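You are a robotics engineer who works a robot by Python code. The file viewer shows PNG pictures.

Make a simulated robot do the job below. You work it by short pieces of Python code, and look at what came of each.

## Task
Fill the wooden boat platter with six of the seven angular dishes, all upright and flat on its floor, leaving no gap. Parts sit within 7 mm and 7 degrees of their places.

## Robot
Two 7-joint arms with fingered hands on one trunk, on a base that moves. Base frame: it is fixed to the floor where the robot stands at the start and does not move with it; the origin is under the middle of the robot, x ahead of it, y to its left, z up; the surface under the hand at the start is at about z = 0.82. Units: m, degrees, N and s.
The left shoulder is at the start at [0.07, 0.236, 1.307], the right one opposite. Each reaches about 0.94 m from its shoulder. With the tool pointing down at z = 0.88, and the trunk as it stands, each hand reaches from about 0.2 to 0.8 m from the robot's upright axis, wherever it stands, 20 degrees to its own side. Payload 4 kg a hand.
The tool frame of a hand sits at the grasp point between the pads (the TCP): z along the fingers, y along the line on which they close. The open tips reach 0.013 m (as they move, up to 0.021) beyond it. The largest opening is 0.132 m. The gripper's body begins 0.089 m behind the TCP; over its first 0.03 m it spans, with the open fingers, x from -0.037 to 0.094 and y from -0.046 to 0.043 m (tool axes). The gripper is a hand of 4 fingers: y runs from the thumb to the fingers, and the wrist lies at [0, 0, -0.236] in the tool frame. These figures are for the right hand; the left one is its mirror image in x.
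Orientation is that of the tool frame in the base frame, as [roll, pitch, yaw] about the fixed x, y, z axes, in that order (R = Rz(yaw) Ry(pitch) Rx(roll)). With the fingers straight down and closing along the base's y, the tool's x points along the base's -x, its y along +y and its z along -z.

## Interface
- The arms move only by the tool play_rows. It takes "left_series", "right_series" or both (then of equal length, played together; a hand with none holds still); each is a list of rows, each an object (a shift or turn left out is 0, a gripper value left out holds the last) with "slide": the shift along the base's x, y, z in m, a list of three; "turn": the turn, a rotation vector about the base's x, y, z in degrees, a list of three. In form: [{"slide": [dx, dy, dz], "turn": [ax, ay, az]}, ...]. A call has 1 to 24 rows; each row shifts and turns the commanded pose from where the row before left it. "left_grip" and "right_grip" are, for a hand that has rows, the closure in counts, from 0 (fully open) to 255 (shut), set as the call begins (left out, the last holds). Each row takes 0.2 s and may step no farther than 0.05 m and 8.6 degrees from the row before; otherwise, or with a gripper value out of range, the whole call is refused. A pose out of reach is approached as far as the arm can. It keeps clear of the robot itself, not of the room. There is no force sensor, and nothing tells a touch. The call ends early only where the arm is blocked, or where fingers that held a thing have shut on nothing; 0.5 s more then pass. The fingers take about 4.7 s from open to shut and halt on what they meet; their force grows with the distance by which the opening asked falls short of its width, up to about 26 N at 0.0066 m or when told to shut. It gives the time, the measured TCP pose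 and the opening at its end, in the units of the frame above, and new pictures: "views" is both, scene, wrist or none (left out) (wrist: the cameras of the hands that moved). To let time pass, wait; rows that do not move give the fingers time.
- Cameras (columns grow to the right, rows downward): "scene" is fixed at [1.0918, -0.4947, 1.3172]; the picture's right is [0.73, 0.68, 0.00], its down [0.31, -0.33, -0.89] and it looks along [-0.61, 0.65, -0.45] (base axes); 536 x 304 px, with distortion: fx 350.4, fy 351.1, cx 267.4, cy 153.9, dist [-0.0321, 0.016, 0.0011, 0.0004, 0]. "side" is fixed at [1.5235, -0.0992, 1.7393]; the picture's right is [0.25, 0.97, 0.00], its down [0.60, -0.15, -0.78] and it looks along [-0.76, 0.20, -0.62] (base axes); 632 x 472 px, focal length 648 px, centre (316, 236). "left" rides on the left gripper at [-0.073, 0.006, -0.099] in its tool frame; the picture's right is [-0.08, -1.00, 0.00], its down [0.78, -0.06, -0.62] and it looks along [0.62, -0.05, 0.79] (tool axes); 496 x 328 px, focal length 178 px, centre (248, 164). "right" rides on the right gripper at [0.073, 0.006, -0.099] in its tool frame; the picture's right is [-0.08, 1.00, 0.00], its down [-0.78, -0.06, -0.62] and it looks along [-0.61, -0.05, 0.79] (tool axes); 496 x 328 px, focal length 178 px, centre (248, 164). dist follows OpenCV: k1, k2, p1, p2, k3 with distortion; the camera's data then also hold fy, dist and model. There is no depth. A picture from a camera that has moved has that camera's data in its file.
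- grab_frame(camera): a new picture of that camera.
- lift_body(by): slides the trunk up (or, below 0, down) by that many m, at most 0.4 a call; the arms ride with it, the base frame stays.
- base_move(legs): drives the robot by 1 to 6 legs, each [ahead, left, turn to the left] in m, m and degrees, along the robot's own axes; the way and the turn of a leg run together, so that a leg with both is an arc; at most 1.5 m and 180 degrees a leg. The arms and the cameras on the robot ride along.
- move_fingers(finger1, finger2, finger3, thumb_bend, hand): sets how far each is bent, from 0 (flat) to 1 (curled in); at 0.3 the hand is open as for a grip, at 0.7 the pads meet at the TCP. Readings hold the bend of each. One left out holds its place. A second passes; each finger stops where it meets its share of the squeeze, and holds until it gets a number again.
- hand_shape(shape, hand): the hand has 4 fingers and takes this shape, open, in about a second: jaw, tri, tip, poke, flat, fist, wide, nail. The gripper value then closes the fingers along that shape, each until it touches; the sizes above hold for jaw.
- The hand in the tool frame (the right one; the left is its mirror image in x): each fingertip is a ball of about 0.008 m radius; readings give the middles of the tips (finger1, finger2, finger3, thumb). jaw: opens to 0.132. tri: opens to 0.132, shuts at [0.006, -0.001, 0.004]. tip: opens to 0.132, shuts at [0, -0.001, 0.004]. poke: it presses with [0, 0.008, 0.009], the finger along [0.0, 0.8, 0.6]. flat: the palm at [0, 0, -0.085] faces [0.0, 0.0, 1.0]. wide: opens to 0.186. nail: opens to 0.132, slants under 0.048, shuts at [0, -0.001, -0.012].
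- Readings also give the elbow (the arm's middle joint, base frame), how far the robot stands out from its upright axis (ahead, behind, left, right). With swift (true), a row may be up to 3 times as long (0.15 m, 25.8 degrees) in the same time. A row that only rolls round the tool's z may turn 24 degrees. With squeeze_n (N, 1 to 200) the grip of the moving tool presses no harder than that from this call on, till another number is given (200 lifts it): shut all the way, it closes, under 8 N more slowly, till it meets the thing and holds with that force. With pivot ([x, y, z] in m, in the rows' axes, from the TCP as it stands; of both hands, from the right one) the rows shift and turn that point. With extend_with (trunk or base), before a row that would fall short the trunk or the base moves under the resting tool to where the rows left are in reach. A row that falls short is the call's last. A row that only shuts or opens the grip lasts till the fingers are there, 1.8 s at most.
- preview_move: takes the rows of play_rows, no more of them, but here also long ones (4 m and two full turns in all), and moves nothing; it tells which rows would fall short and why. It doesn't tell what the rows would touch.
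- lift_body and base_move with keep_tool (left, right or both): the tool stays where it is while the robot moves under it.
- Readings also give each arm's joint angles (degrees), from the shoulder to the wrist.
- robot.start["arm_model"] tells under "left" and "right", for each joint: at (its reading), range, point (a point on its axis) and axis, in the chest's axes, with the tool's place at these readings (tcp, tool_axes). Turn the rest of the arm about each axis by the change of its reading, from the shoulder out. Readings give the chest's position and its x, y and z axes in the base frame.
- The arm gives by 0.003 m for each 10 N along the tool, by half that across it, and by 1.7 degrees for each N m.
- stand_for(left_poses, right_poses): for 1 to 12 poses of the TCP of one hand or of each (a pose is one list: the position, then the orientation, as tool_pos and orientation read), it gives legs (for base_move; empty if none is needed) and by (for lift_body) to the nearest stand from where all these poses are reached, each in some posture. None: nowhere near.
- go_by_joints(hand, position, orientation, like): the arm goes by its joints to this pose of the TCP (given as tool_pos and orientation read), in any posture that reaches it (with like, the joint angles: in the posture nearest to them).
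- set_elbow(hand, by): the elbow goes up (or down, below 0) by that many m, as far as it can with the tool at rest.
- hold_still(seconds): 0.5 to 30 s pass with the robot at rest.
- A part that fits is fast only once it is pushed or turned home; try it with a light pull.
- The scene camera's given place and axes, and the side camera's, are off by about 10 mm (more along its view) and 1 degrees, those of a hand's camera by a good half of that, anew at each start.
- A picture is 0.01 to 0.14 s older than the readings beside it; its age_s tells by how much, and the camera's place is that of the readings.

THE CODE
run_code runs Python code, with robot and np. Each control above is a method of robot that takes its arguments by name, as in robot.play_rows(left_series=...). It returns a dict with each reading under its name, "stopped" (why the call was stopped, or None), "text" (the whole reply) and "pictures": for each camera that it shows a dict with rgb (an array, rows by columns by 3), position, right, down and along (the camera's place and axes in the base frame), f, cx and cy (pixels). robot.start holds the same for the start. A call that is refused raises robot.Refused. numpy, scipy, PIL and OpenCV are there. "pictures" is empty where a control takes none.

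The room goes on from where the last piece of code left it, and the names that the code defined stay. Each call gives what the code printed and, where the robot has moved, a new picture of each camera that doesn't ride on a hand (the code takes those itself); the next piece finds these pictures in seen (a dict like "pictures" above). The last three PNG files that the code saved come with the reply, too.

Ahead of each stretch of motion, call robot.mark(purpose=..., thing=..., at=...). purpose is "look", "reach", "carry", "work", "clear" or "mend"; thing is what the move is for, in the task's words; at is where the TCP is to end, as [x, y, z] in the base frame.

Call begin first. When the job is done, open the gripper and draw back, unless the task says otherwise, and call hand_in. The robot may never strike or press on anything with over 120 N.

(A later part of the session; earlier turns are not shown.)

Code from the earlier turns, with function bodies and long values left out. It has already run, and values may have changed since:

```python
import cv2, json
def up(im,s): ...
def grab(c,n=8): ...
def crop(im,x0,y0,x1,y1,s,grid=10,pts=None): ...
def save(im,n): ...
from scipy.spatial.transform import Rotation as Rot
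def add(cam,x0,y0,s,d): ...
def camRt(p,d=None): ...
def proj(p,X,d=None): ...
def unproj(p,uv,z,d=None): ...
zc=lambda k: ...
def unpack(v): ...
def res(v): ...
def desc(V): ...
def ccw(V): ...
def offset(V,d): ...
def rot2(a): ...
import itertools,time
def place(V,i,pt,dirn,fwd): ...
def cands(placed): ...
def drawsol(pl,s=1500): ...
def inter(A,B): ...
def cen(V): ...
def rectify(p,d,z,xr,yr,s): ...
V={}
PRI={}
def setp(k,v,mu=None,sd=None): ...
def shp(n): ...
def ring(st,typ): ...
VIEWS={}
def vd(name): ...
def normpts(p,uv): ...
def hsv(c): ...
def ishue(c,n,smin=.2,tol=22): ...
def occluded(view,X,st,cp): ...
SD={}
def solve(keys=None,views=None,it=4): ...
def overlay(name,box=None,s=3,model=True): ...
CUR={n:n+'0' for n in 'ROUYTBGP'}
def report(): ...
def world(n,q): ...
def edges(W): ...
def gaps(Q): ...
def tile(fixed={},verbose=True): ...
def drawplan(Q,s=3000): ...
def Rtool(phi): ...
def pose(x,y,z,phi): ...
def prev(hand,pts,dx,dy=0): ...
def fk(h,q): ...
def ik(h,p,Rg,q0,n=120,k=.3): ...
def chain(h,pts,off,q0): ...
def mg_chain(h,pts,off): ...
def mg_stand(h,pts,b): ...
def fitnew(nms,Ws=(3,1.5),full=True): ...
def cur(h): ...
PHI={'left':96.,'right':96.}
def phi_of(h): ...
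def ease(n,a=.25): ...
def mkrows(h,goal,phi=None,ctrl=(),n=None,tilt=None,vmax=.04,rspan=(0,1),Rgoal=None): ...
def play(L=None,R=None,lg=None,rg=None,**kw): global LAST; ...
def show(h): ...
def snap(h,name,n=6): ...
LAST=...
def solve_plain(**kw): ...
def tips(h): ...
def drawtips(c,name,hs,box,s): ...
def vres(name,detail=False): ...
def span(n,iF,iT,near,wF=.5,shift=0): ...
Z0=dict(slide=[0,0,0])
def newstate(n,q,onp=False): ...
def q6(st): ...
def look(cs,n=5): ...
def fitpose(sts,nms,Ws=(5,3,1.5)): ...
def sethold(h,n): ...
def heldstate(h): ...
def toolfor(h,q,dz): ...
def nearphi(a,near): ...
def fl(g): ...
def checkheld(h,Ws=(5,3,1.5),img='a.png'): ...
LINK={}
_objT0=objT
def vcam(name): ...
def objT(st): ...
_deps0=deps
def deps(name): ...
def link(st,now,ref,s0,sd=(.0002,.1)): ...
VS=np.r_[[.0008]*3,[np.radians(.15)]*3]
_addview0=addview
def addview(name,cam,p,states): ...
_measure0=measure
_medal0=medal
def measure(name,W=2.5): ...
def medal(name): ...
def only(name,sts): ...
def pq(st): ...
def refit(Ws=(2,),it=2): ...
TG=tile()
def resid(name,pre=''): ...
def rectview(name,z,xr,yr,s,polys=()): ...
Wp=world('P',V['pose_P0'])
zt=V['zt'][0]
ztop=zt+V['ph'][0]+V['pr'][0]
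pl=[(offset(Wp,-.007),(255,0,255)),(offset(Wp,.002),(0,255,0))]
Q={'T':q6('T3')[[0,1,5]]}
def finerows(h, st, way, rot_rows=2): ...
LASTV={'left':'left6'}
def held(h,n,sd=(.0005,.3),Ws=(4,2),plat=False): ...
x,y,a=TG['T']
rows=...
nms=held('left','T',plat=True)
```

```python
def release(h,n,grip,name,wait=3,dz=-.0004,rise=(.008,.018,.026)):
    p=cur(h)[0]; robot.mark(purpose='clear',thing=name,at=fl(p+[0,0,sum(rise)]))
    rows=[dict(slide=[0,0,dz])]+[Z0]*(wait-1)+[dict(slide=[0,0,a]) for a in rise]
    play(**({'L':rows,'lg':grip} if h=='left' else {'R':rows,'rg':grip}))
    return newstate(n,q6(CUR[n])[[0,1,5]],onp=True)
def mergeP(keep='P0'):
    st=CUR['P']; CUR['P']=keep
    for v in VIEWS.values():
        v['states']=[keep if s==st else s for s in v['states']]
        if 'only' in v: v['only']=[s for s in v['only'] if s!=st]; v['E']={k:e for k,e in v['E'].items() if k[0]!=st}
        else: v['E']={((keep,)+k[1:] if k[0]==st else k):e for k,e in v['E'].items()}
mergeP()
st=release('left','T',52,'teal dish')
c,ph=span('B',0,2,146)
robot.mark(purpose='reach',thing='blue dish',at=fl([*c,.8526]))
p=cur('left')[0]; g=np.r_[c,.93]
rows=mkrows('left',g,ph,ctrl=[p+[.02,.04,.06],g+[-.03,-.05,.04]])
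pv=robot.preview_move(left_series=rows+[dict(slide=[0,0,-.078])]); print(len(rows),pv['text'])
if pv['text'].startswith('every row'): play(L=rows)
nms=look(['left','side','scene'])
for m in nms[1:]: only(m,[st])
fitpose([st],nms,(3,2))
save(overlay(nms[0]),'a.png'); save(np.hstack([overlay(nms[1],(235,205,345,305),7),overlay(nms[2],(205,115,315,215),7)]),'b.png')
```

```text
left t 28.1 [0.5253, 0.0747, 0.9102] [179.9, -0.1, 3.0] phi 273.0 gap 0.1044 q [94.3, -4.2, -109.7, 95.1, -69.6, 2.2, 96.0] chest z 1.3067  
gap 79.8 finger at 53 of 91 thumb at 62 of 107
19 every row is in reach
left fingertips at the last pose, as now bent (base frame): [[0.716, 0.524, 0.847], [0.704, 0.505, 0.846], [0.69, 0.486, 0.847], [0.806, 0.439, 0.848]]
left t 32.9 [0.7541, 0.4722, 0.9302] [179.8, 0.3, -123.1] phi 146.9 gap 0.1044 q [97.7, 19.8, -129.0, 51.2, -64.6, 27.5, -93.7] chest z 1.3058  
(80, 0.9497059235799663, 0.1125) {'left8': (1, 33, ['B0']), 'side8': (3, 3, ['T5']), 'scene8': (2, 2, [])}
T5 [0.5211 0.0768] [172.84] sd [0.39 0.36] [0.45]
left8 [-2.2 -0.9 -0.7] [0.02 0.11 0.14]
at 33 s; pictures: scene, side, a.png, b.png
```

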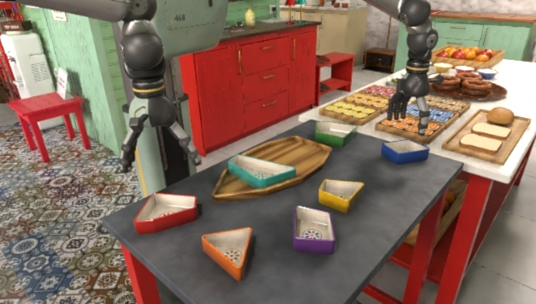

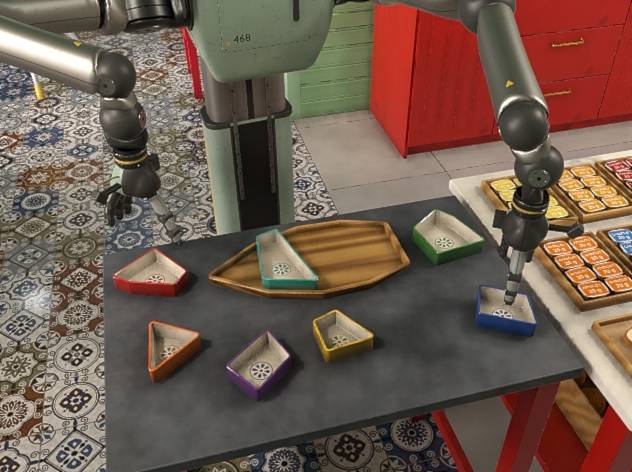

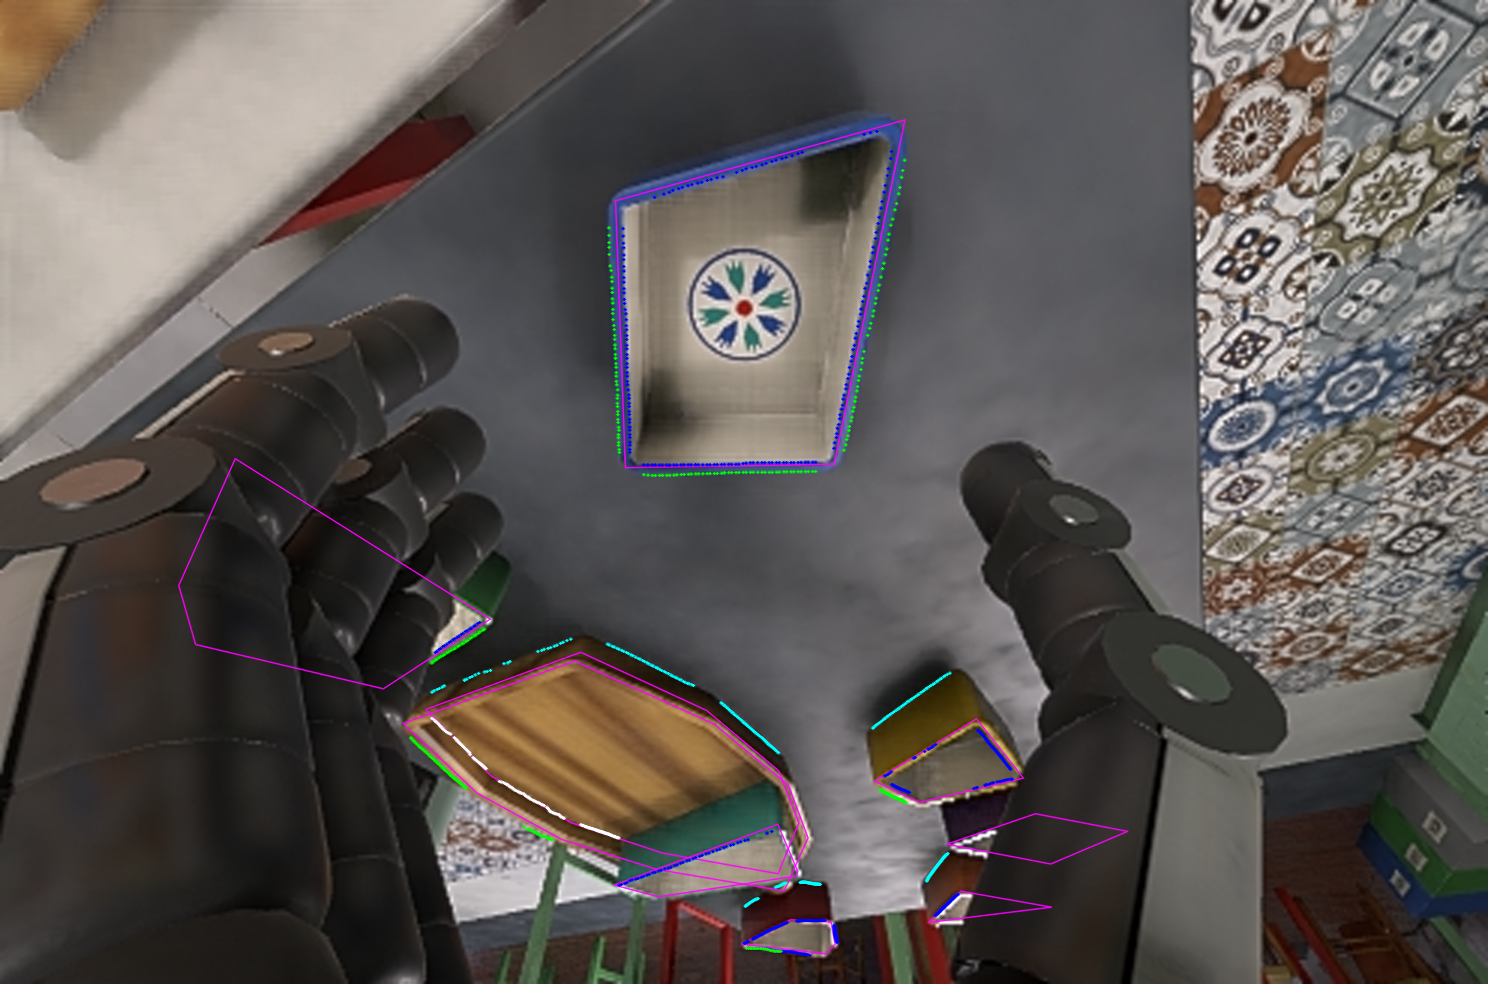

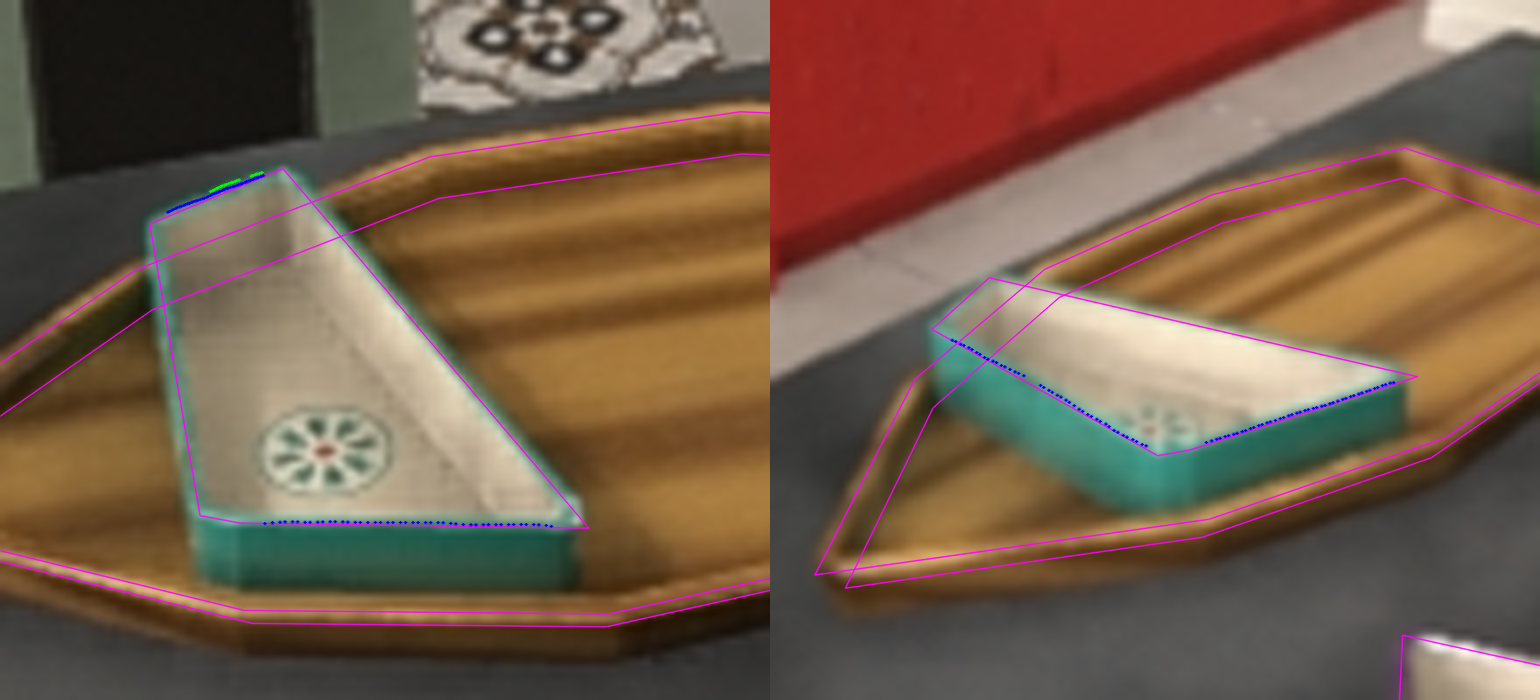

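```python
refit(); TG=tile()
c,ph=span('B',0,2,146); g=np.r_[c,V['zt'][0]+.037-.011+.005]
robot.mark(purpose='reach',thing='blue dish',at=fl(g))
play(L=mkrows('left',g,ph,vmax=.025))
def grasp(h,n,sq=15,nrows=1):
    play(**({'L':[Z0]*nrows,'lg':255} if h=='left' else {'R':[Z0]*nrows,'rg':255}),squeeze_n=sq)
    print(LAST[h+'_fingertips'])
    old=V['pose_'+CUR[n]].copy(); st=newstate(n,old.copy()); nms=look([h,'side','scene']); LASTV[h]=nms[0]
    for m in nms[1:]: only(m,[st])
    fitpose([st],nms,(6,3,2)); print('moved',((V['pose_'+st]-old)*[1000,1000,57.3]).round(1)); sethold(h,n)
    save(drawtips(overlay(nms[0]),nms[0],[h],(0,0),3),'a.png'); return nms
if not LAST['stopped']: nms=grasp('left','B')
```

```text
(1094, 0.8274720035433449, 0.06764168190127971) 8.002457618713379
scene [ 8.6  2.4 -6.9] [ 0.15 -0.62  1.1 ] [0.47 0.32] sd [1.3 0.9 0.9]
side [ 2.3 -4.1  4.4] [-0.53 -0.15  0.62] [0.48 0.35] sd [1.6 1.2 1.1]
left [ 3.7 -0.  10.6] [-0.25  0.14  0.01] [0.51 0.53] sd [0.4 0.5 0.5]
right [-5.9  3.4  5.9] [ 0.04 -0.39  0.62] [0.44 0.72] sd [0.6 0.6 0.6]
{'zt': (821.4, 0.6), 'h': (35.7, 0.2), 'r': (1.7, 0.0), 'bo': (-0.6, 0.2), 'zm': (4.5, 0.3), 'ph': (20.9, 0.5), 'pr': (2.1, 0.6), 'pf': (9.3, 0.2), 'pin': (-7.2, 0.5), 'pbo': (-2.1, 0.7)}
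centre-line gaps (rim, dish) mm [9.6267 7.2832] rms 0.5576101790401377
{'O2T2': [7.3, 7.4], 'O0P8': [9.3, 10.1], 'O1P0': [10.1, 9.3], 'T4G0': [7.3, 6.9], 'T4Y1': [7.5, 7.1], 'T0P7': [8.7, 9.6], 'T3P1': [10.0, 8.4], 'G4Y2': [8.1, 8.1], 'G3B3': [7.1, 7.4], 'G3R0': [7.4, 7.4], 'G1P1': [10.1, 10.1], 'G2P2': [10.1, 9.9], 'Y3R0': [6.7, 7.5], 'Y0P6': [11.1, 9.9], 'B2R1': [6.7, 6.5], 'B0P3': [8.8, 9.1], 'B1P4': [9.8, 9.4], 'R2P4': [10.2, 9.9], 'R3P5': [9.1, 8.4], 'R4P6': [9.8, 9.9]}
gap 79.4 finger at 53 of 91 thumb at 62 of 107
left t 34.3 [0.7555, 0.4692, 0.851] [-179.9, 0.0, -123.4] phi 146.6 gap 0.1044 q [86.7, 16.0, -126.9, 39.9, -60.8, 25.7, -97.6] chest z 1.3082  
left t 36.7 [0.7557, 0.4692, 0.8507] [-179.8, 0.0, -123.4] phi 146.6 gap 0.0735 q [86.7, 16.1, -126.8, 40.0, -60.8, 25.6, -97.6] chest z 1.3081  
[[-0.0222, 0.0438, 0.0057], [-0.0001, 0.0436, 0.0051], [0.0238, 0.0435, 0.0048], [0.0008, -0.049, 0.0031]]
(50, 0.803666086948261, 0.06) {'left9': (7, 14, ['B1']), 'side9': (6, 6, []), 'scene9': (4, 4, [])}
B1 [0.7572 0.4721] [0.14] sd [0.27 0.22] [0.18]
left9 [-1.1 -1.2  0.2] [-0.15 -0.03  0.  ]
moved [ 2.6 -1.8  0.1]
in hand [-3.2  0.4 29.3] up [-0.  -0.2]
at 37 s; pictures: scene, side, a.png
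```

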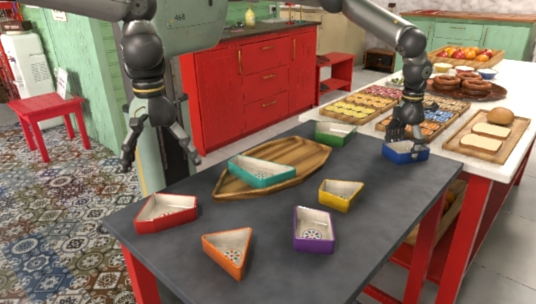

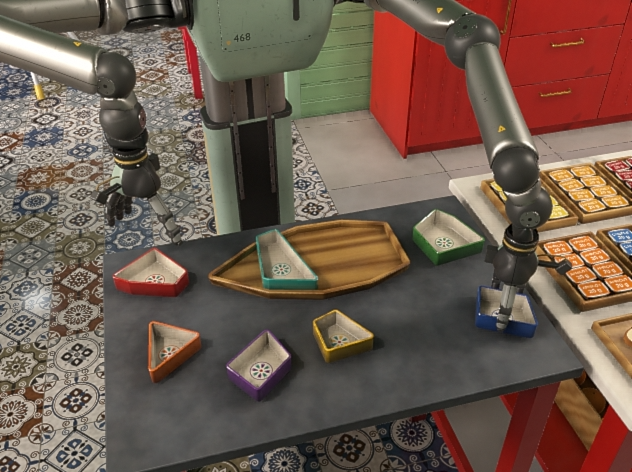

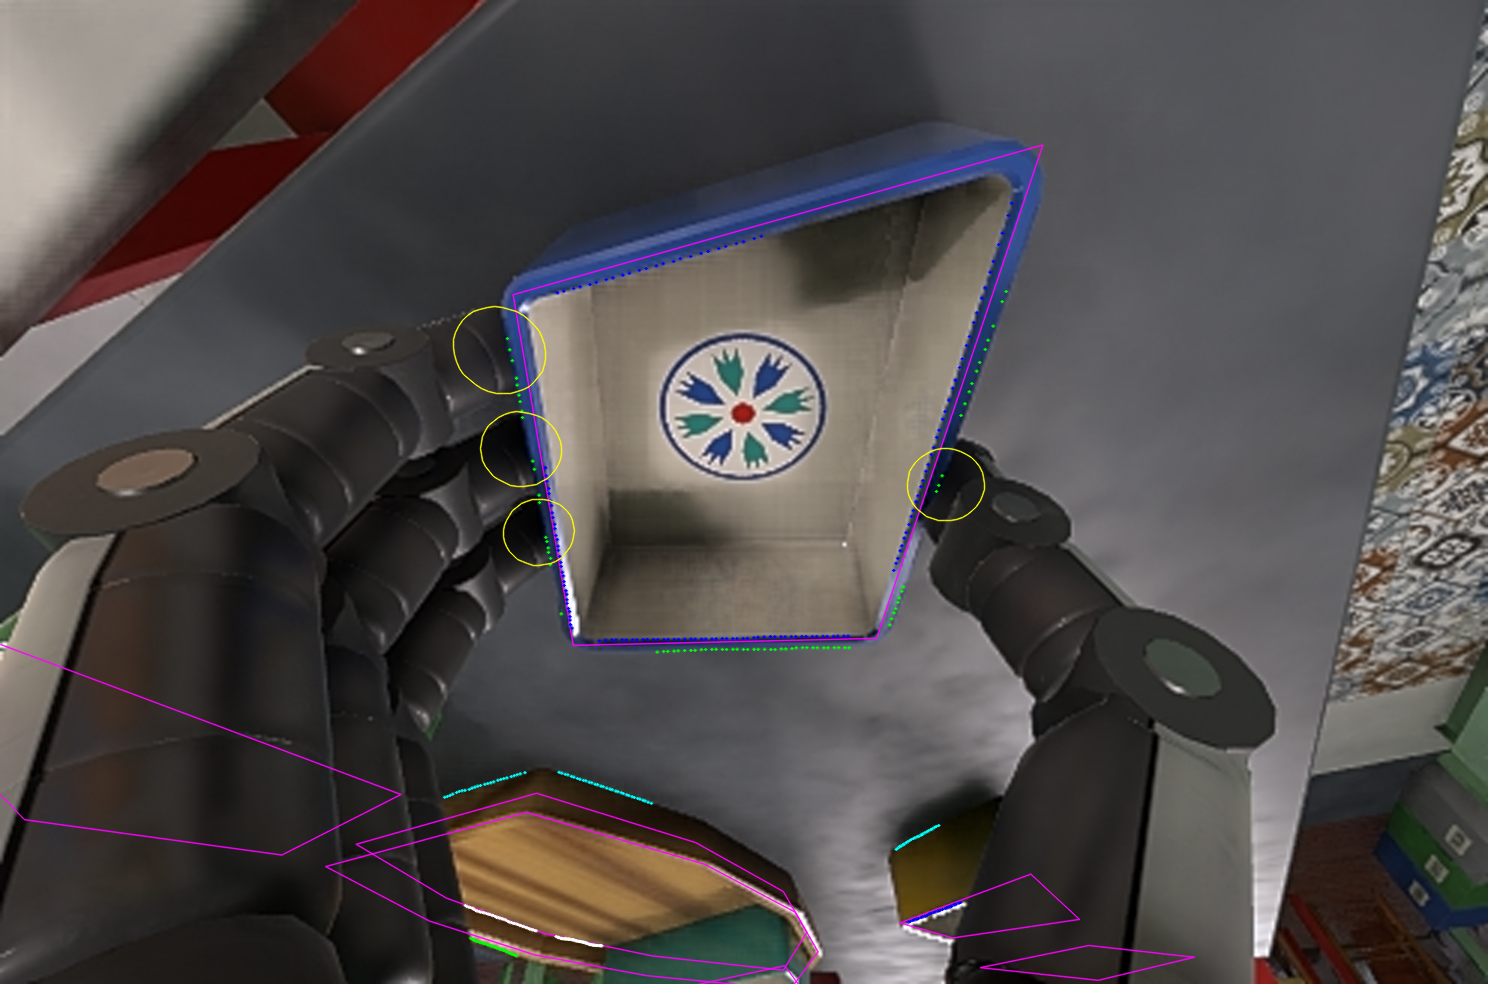

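```python
def carry(h,n,name,near,off=(0,0),dz=.028,up1=.12,up2=.08,rspan=(.15,.95),vmax=.04):
    q=TG[n]+np.r_[off,0]; g0,_,_=toolfor(h,TG[n],0); g,Rg,ph=toolfor(h,q,dz); p=cur(h)[0]
    rows=mkrows(h,g,nearphi(ph,near),ctrl=[p+[0,0,up1],g+[0,0,up2]],Rgoal=Rg,rspan=rspan,vmax=vmax)
    pv=robot.preview_move(**{h+'_series':rows}); print(len(rows),pv['text'].split('\n')[0])
    if not pv['text'].startswith('every row'): return False
    robot.mark(purpose='carry',thing=name,at=fl(g0))
    play(**{h[0].upper():rows}); return True
def showfix(nms,img='b.png'):
    save(np.vstack([overlay(nms[1],(200,195,420,305),7),overlay(nms[2],(160,105,380,215),7)]),img)
if carry('left','B','blue dish',161,off=(.002,-.003)):
    nms=held('left','B'); save(overlay(nms[0]),'a.png'); showfix(nms)
    refit(); TG=tile(); pq(CUR['B']); pq(CUR['T']); print(TG['B'],TG['T'])
```

```text
14 every row is in reach
left t 40.0 [0.4655, 0.2855, 0.8909] [-179.9, -0.2, -108.1] phi 161.9 gap 0.0735 q [93.0, 31.1, -115.0, 124.6, -68.6, -11.0, -23.3] chest z 1.3065  
(62, 1.1864133310020255, 0.03225806451612903) ['left10', 'side10', 'scene10'] slip [ 0.2  0.3 -0.2] [-0.38  0.36  0.02] v [ 0.7 -0.3  0.8] [-0.25 -0.07 -0.11]
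B2 [0.4655 0.2882 0.8598] [-0.54  0.59 15.45] above floor 29.0
in hand [-2.6  0.9 31.1] up [-0.58 -0.3 ]
target [0.4661 0.2903] 15.04
(1202, 0.8222631570825427, 0.05906821963394343) 8.92834758758545
scene [ 7.7  2.3 -7. ] [ 0.15 -0.56  1.11] [0.48 0.3 ] sd [1.2 0.9 0.9]
side [ 1.5 -4.4  4.6] [-0.55 -0.12  0.64] [0.45 0.34] sd [1.5 1.2 1. ]
left [ 3.7 -0.2 10.7] [-0.28  0.11  0.04] [0.54 0.54] sd [0.4 0.4 0.5]
right [-5.7  3.3  6. ] [ 0.03 -0.42  0.64] [0.4  0.69] sd [0.6 0.6 0.6]
{'zt': (821.4, 0.6), 'h': (35.8, 0.2), 'r': (1.7, 0.0), 'bo': (-0.5, 0.2), 'zm': (4.4, 0.2), 'ph': (20.8, 0.4), 'pr': (2.2, 0.6), 'pf': (9.5, 0.2), 'pin': (-7.4, 0.5), 'pbo': (-2.1, 0.6)}
centre-line gaps (rim, dish) mm [9.5464 7.4539] rms 0.5081716567744989
{'O2T2': [7.4, 7.7], 'O0P8': [9.3, 9.9], 'O1P0': [10.0, 9.2], 'T4G0': [7.5, 7.0], 'T4Y1': [7.7, 7.3], 'T0P7': [8.7, 9.7], 'T3P1': [9.8, 8.6], 'G4Y2': [8.3, 8.1], 'G3B3': [7.2, 7.7], 'G3R0': [7.6, 7.6], 'G1P1': [10.0, 10.1], 'G2P2': [9.9, 9.8], 'Y3R0': [7.1, 7.6], 'Y0P6': [10.8, 9.8], 'B2R1': [6.8, 6.7], 'B0P3': [8.8, 8.9], 'B1P4': [9.7, 9.4], 'R2P4': [10.1, 10.0], 'R3P5': [9.0, 8.4], 'R4P6': [9.6, 9.7]}
B2 [0.4655 0.2884 0.8598] [-0.54  0.65 15.39] above floor 28.9
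T5 [0.522  0.0759 0.8309] [  0.     0.   172.46] above floor -0.0
[0.466  0.2906 0.2625] [0.5229 0.0762 3.0131]
at 40 s; pictures: scene, side, a.png, b.png
```

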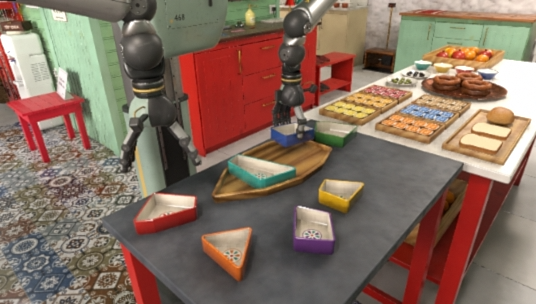

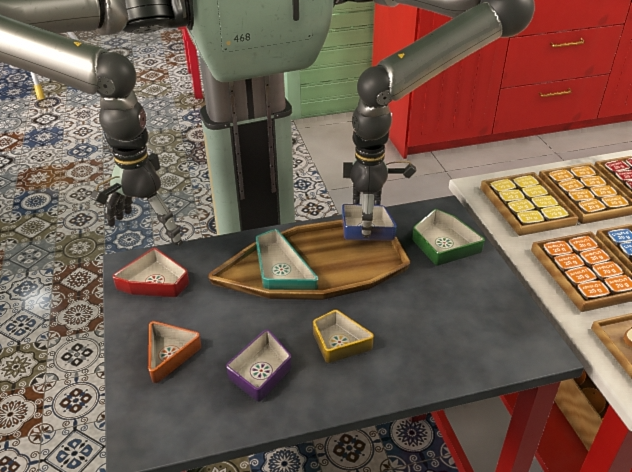

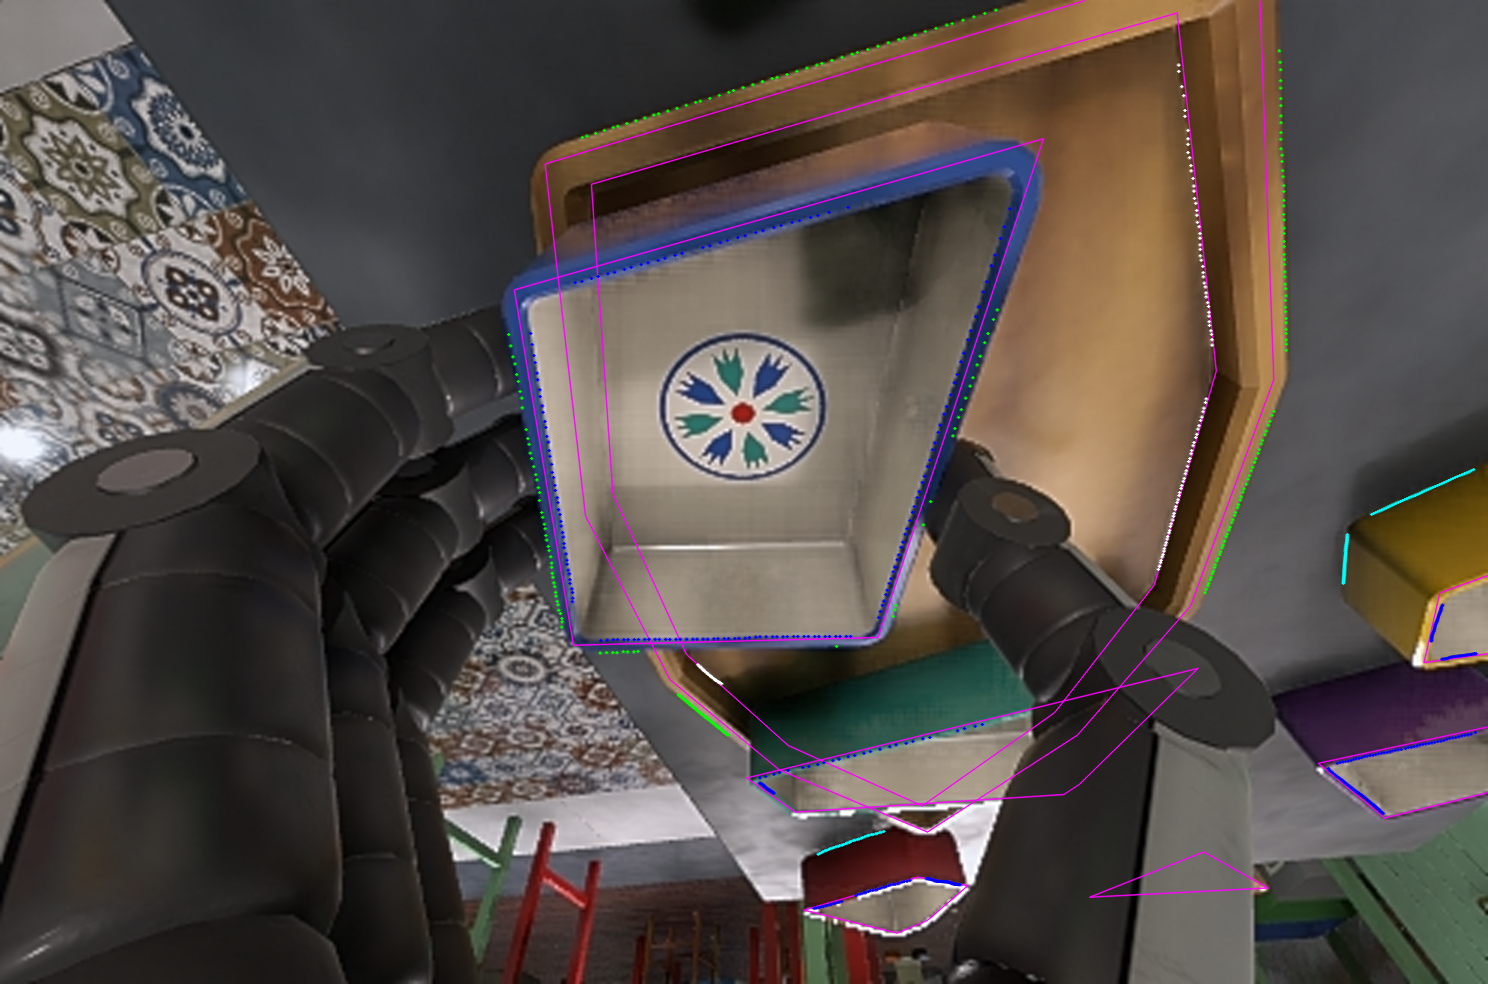

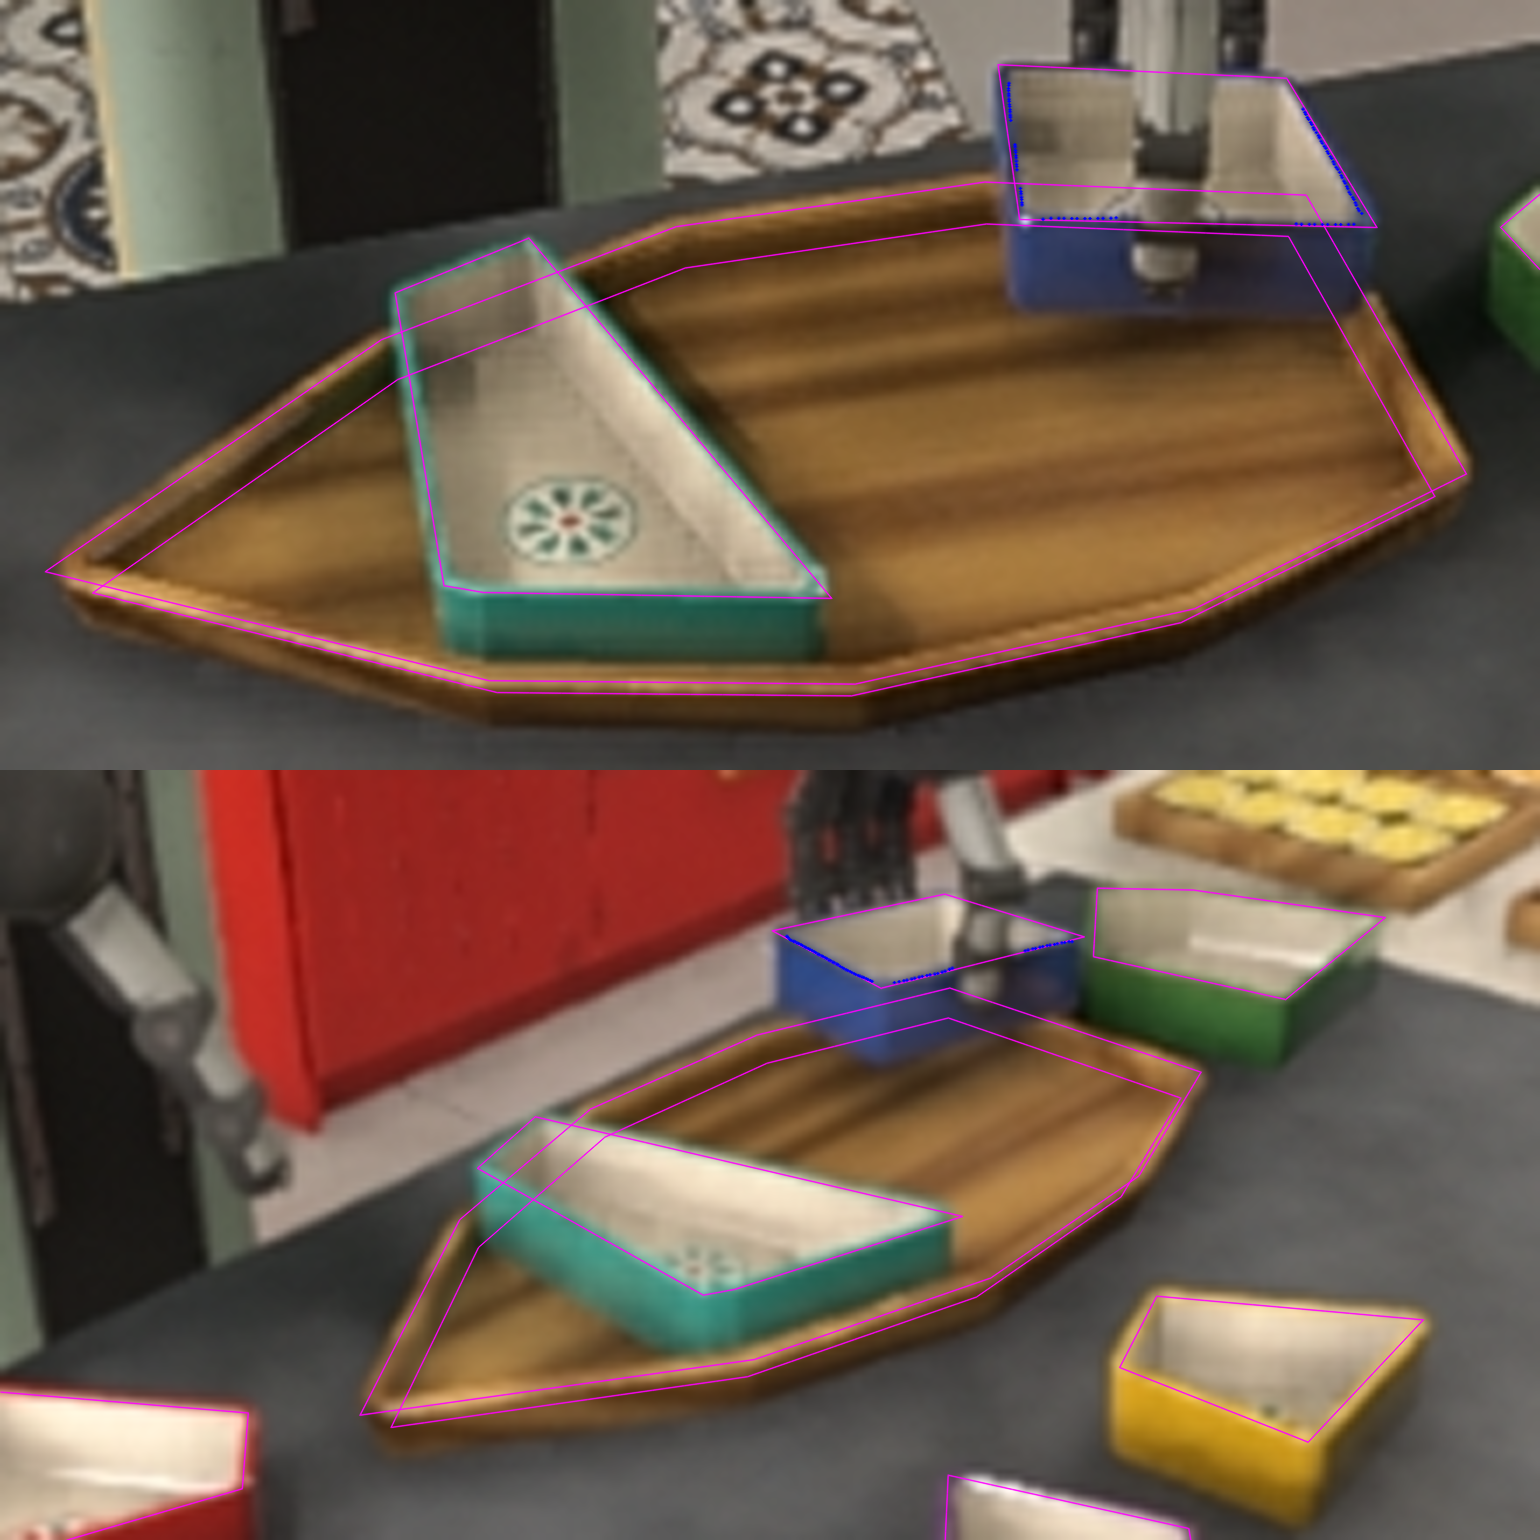

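```python
def tight(st):
    PRI['pose_'+st]=(np.zeros(6),np.r_[[.00003]*3,[np.radians(.02)]*3]); V['pose_'+st][:]=0
tight('B2'); print(solve(it=2)); TG=tile(verbose=False); pq('B2')
x,y,a=TG['B']; print(TG['B'])
rows=finerows('left','B2',([(x+.001,y-.0025,.025),(x+.002,y-.0025,.018),(x+.002,y-.0025,.011),(x+.002,y-.002,.005),(x+.001,y-.001,.0015),(x,y,.0006),(x,y,-.0004)],a))
play(L=rows)
nms=held('left','B',sd=(.0002,.1),plat=True); save(overlay(nms[0]),'a.png'); showfix(nms)
print({k:(g*1000).round(1) for k,g in gaps({'B':q6(CUR['B'])[[0,1,5]]}).items()})
save(crop(VIEWS[nms[0]]['p']['rgb'],150,0,380,120,6,grid=0),'c.png')
```

```text
(1202, 0.8486992808861655, 0.05823627287853577)
centre-line gaps (rim, dish) mm [9.579  7.5196] rms 0.49430941872777123
B2 [0.4656 0.2884 0.8599] [-0.18  0.32 15.37] above floor 29.0
[0.4659 0.2907 0.2626]
left t 41.7 [0.4657, 0.2874, 0.8606] [-179.7, 0.1, -108.8] phi 161.2 gap 0.0735 q [90.2, 30.0, -117.8, 121.7, -65.8, -14.4, -26.2] chest z 1.3069  
(94, 0.603307826368638, 0.0425531914893617) ['left11', 'side11', 'scene11'] slip [0.1 0.2 0.1] [-0.11  0.06  0.04] v [ 0.8 -1.3 -0. ] [-0.06 -0.05 -0.07]
B3 [0.4664 0.2901 0.8313] [ 0.05  0.1  14.79] above floor 0.3
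in hand [-2.7  0.4 29.4] up [-0.11 -0.41]
platter [-0.01 -0.07 -0.03]
target [0.4659 0.2907] 15.05
{('B', 0, 'P', 3): array([9.1, 9.6]), ('B', 1, 'P', 4): array([10.3, 10.1])}
at 42 s; pictures: scene, side, a.png, b.png, c.png
```

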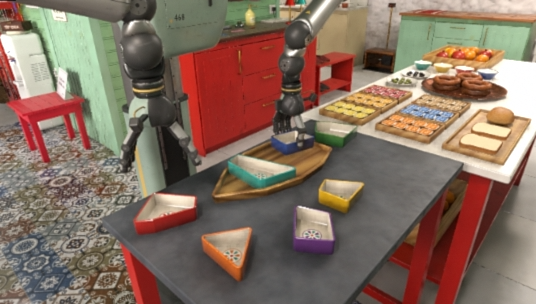

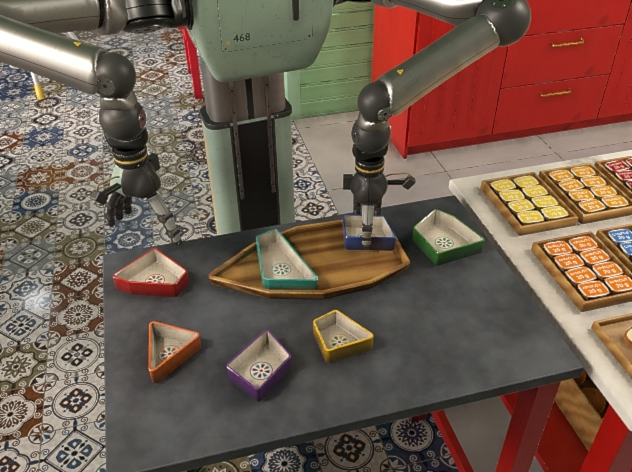

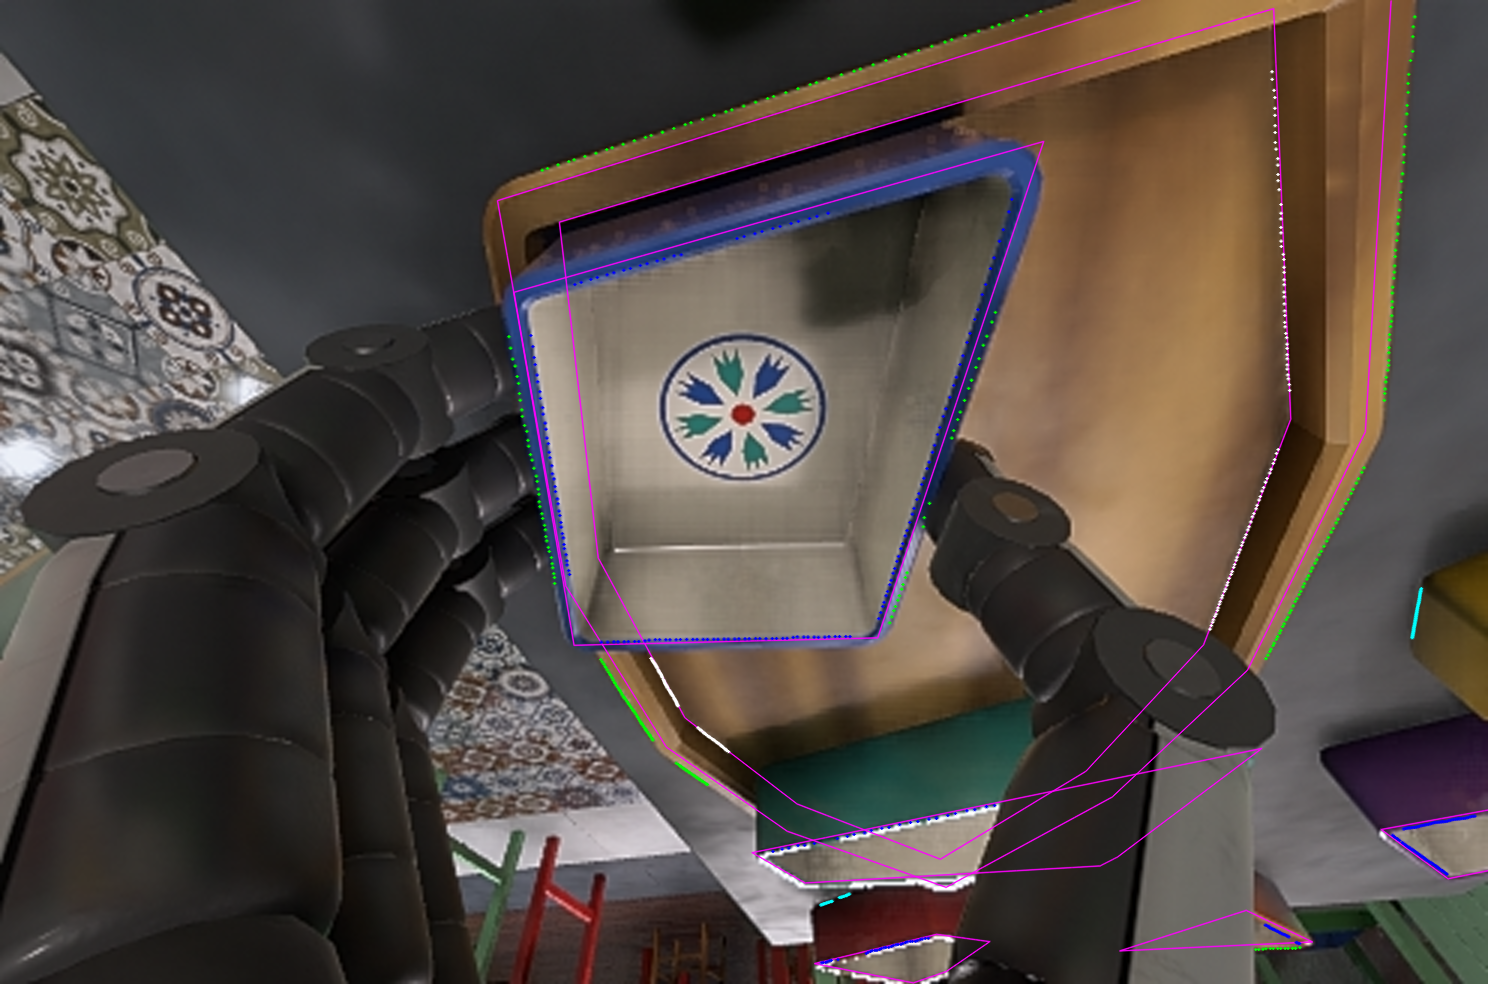

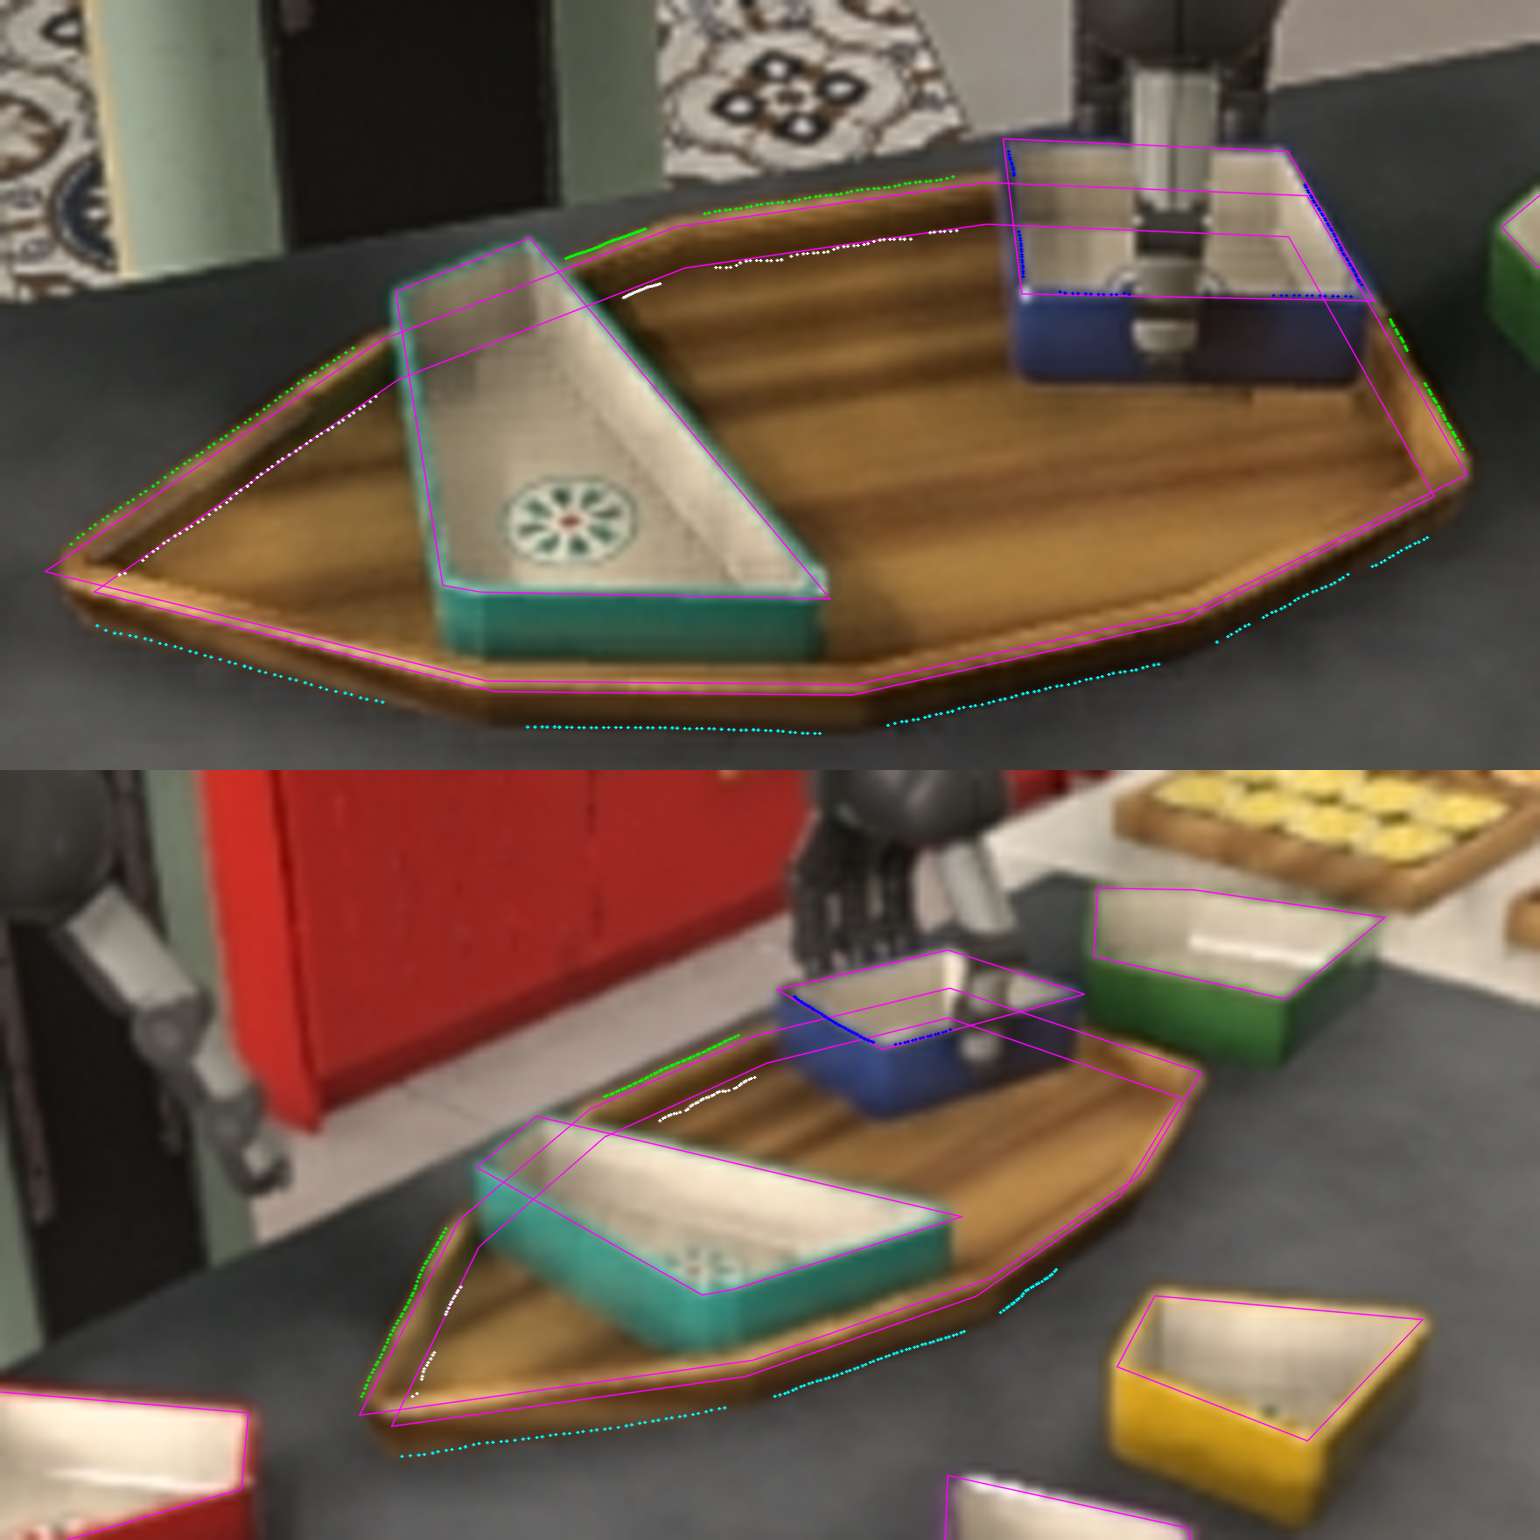

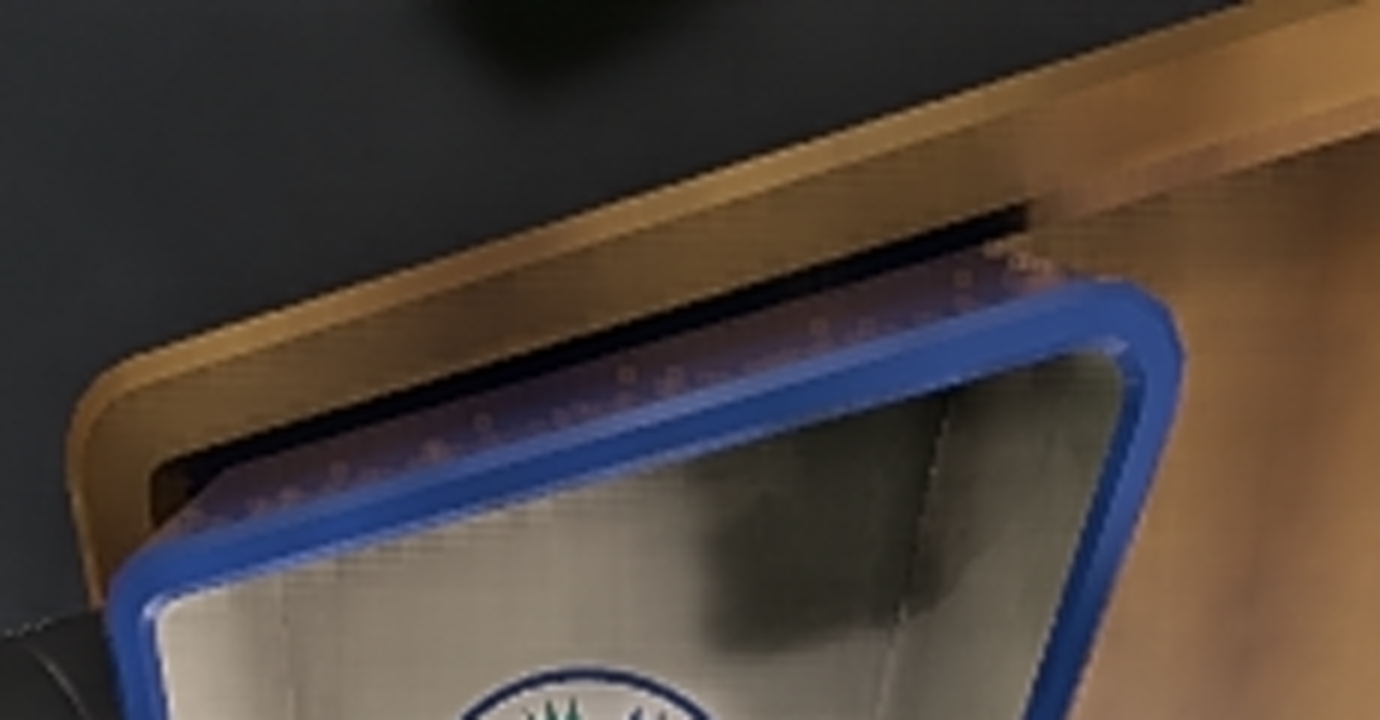

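```python
nm=nms[0]; v=VIEWS[nm]; zf=V['zt'][0]+V['pf'][0]
Wp=world('P',V['pose_P0']); e,nn,L=edges(Wp)
cp=vcam(nm)[1]; print('cam off',(cp[:2]-Wp[4])@nn[4],cp[2]-zf)
for lab,(X,Y) in dict(outer=(700,181),outertop=(700,211),rim_in=(700,306),dish_bot=(700,333),dish_out=(700,386),dish_top=(700,409),dish_in=(700,452)).items():
    uv=[150+X/6,Y/6]; print(lab,{int(h*1000):round(float((unproj(v['p'],uv,zf+h,vd(nm))[0,:2]-Wp[4])@nn[4]*1000),1) for h in(0,.003,.010,.014,.035,.0375)})
print('far wall')
for lab,(X,Y) in dict(floor=(1281,200),wall_top=(1326,200),chamfer_top=(1358,200),top_out=(1387,200),outer=(1401,200)).items():
    uv=[X/3,Y/3]; print(lab,{int(h*1000):round(float((unproj(v['p'],uv,zf+h,vd(nm))[0,:2]-Wp[5])@nn[5]*1000),1) for h in(0,.008,.010,.012,.014)})
save(crop(v['p']['rgb'],380,0,496,160,7),'a.png')
```

```text
cam off 0.007117865436532758 0.12031489044529387
outer {0: 1.5, 3: 1.6, 10: 1.9, 14: 2.1, 35: 3.1, 37: 3.2}
outertop {0: -0.7, 3: -0.5, 10: -0.0, 14: 0.2, 35: 1.6, 37: 1.8}
rim_in {0: -7.9, 3: -7.6, 10: -6.7, 14: -6.2, 35: -3.6, 37: -3.2}
dish_bot {0: -10.1, 3: -9.7, 10: -8.7, 14: -8.1, 35: -5.1, 37: -4.7}
dish_out {0: -14.6, 3: -14.0, 10: -12.8, 14: -12.1, 35: -8.3, 37: -7.8}
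dish_top {0: -16.6, 3: -16.0, 10: -14.6, 14: -13.8, 35: -9.7, 37: -9.2}
dish_in {0: -20.5, 3: -19.8, 10: -18.2, 14: -17.3, 35: -12.5, 37: -11.9}
far wall
floor {0: -7.5, 8: -12.7, 10: -14.0, 12: -15.3, 14: -16.6}
wall_top {0: 0.0, 8: -5.7, 10: -7.1, 12: -8.5, 14: -10.0}
chamfer_top {0: 5.4, 8: -0.7, 10: -2.2, 12: -3.7, 14: -5.2}
top_out {0: 10.2, 8: 3.8, 10: 2.3, 12: 0.7, 14: -0.9}
outer {0: 12.6, 8: 6.0, 10: 4.4, 12: 2.8, 14: 1.1}
at 42 s; pictures: a.png
```

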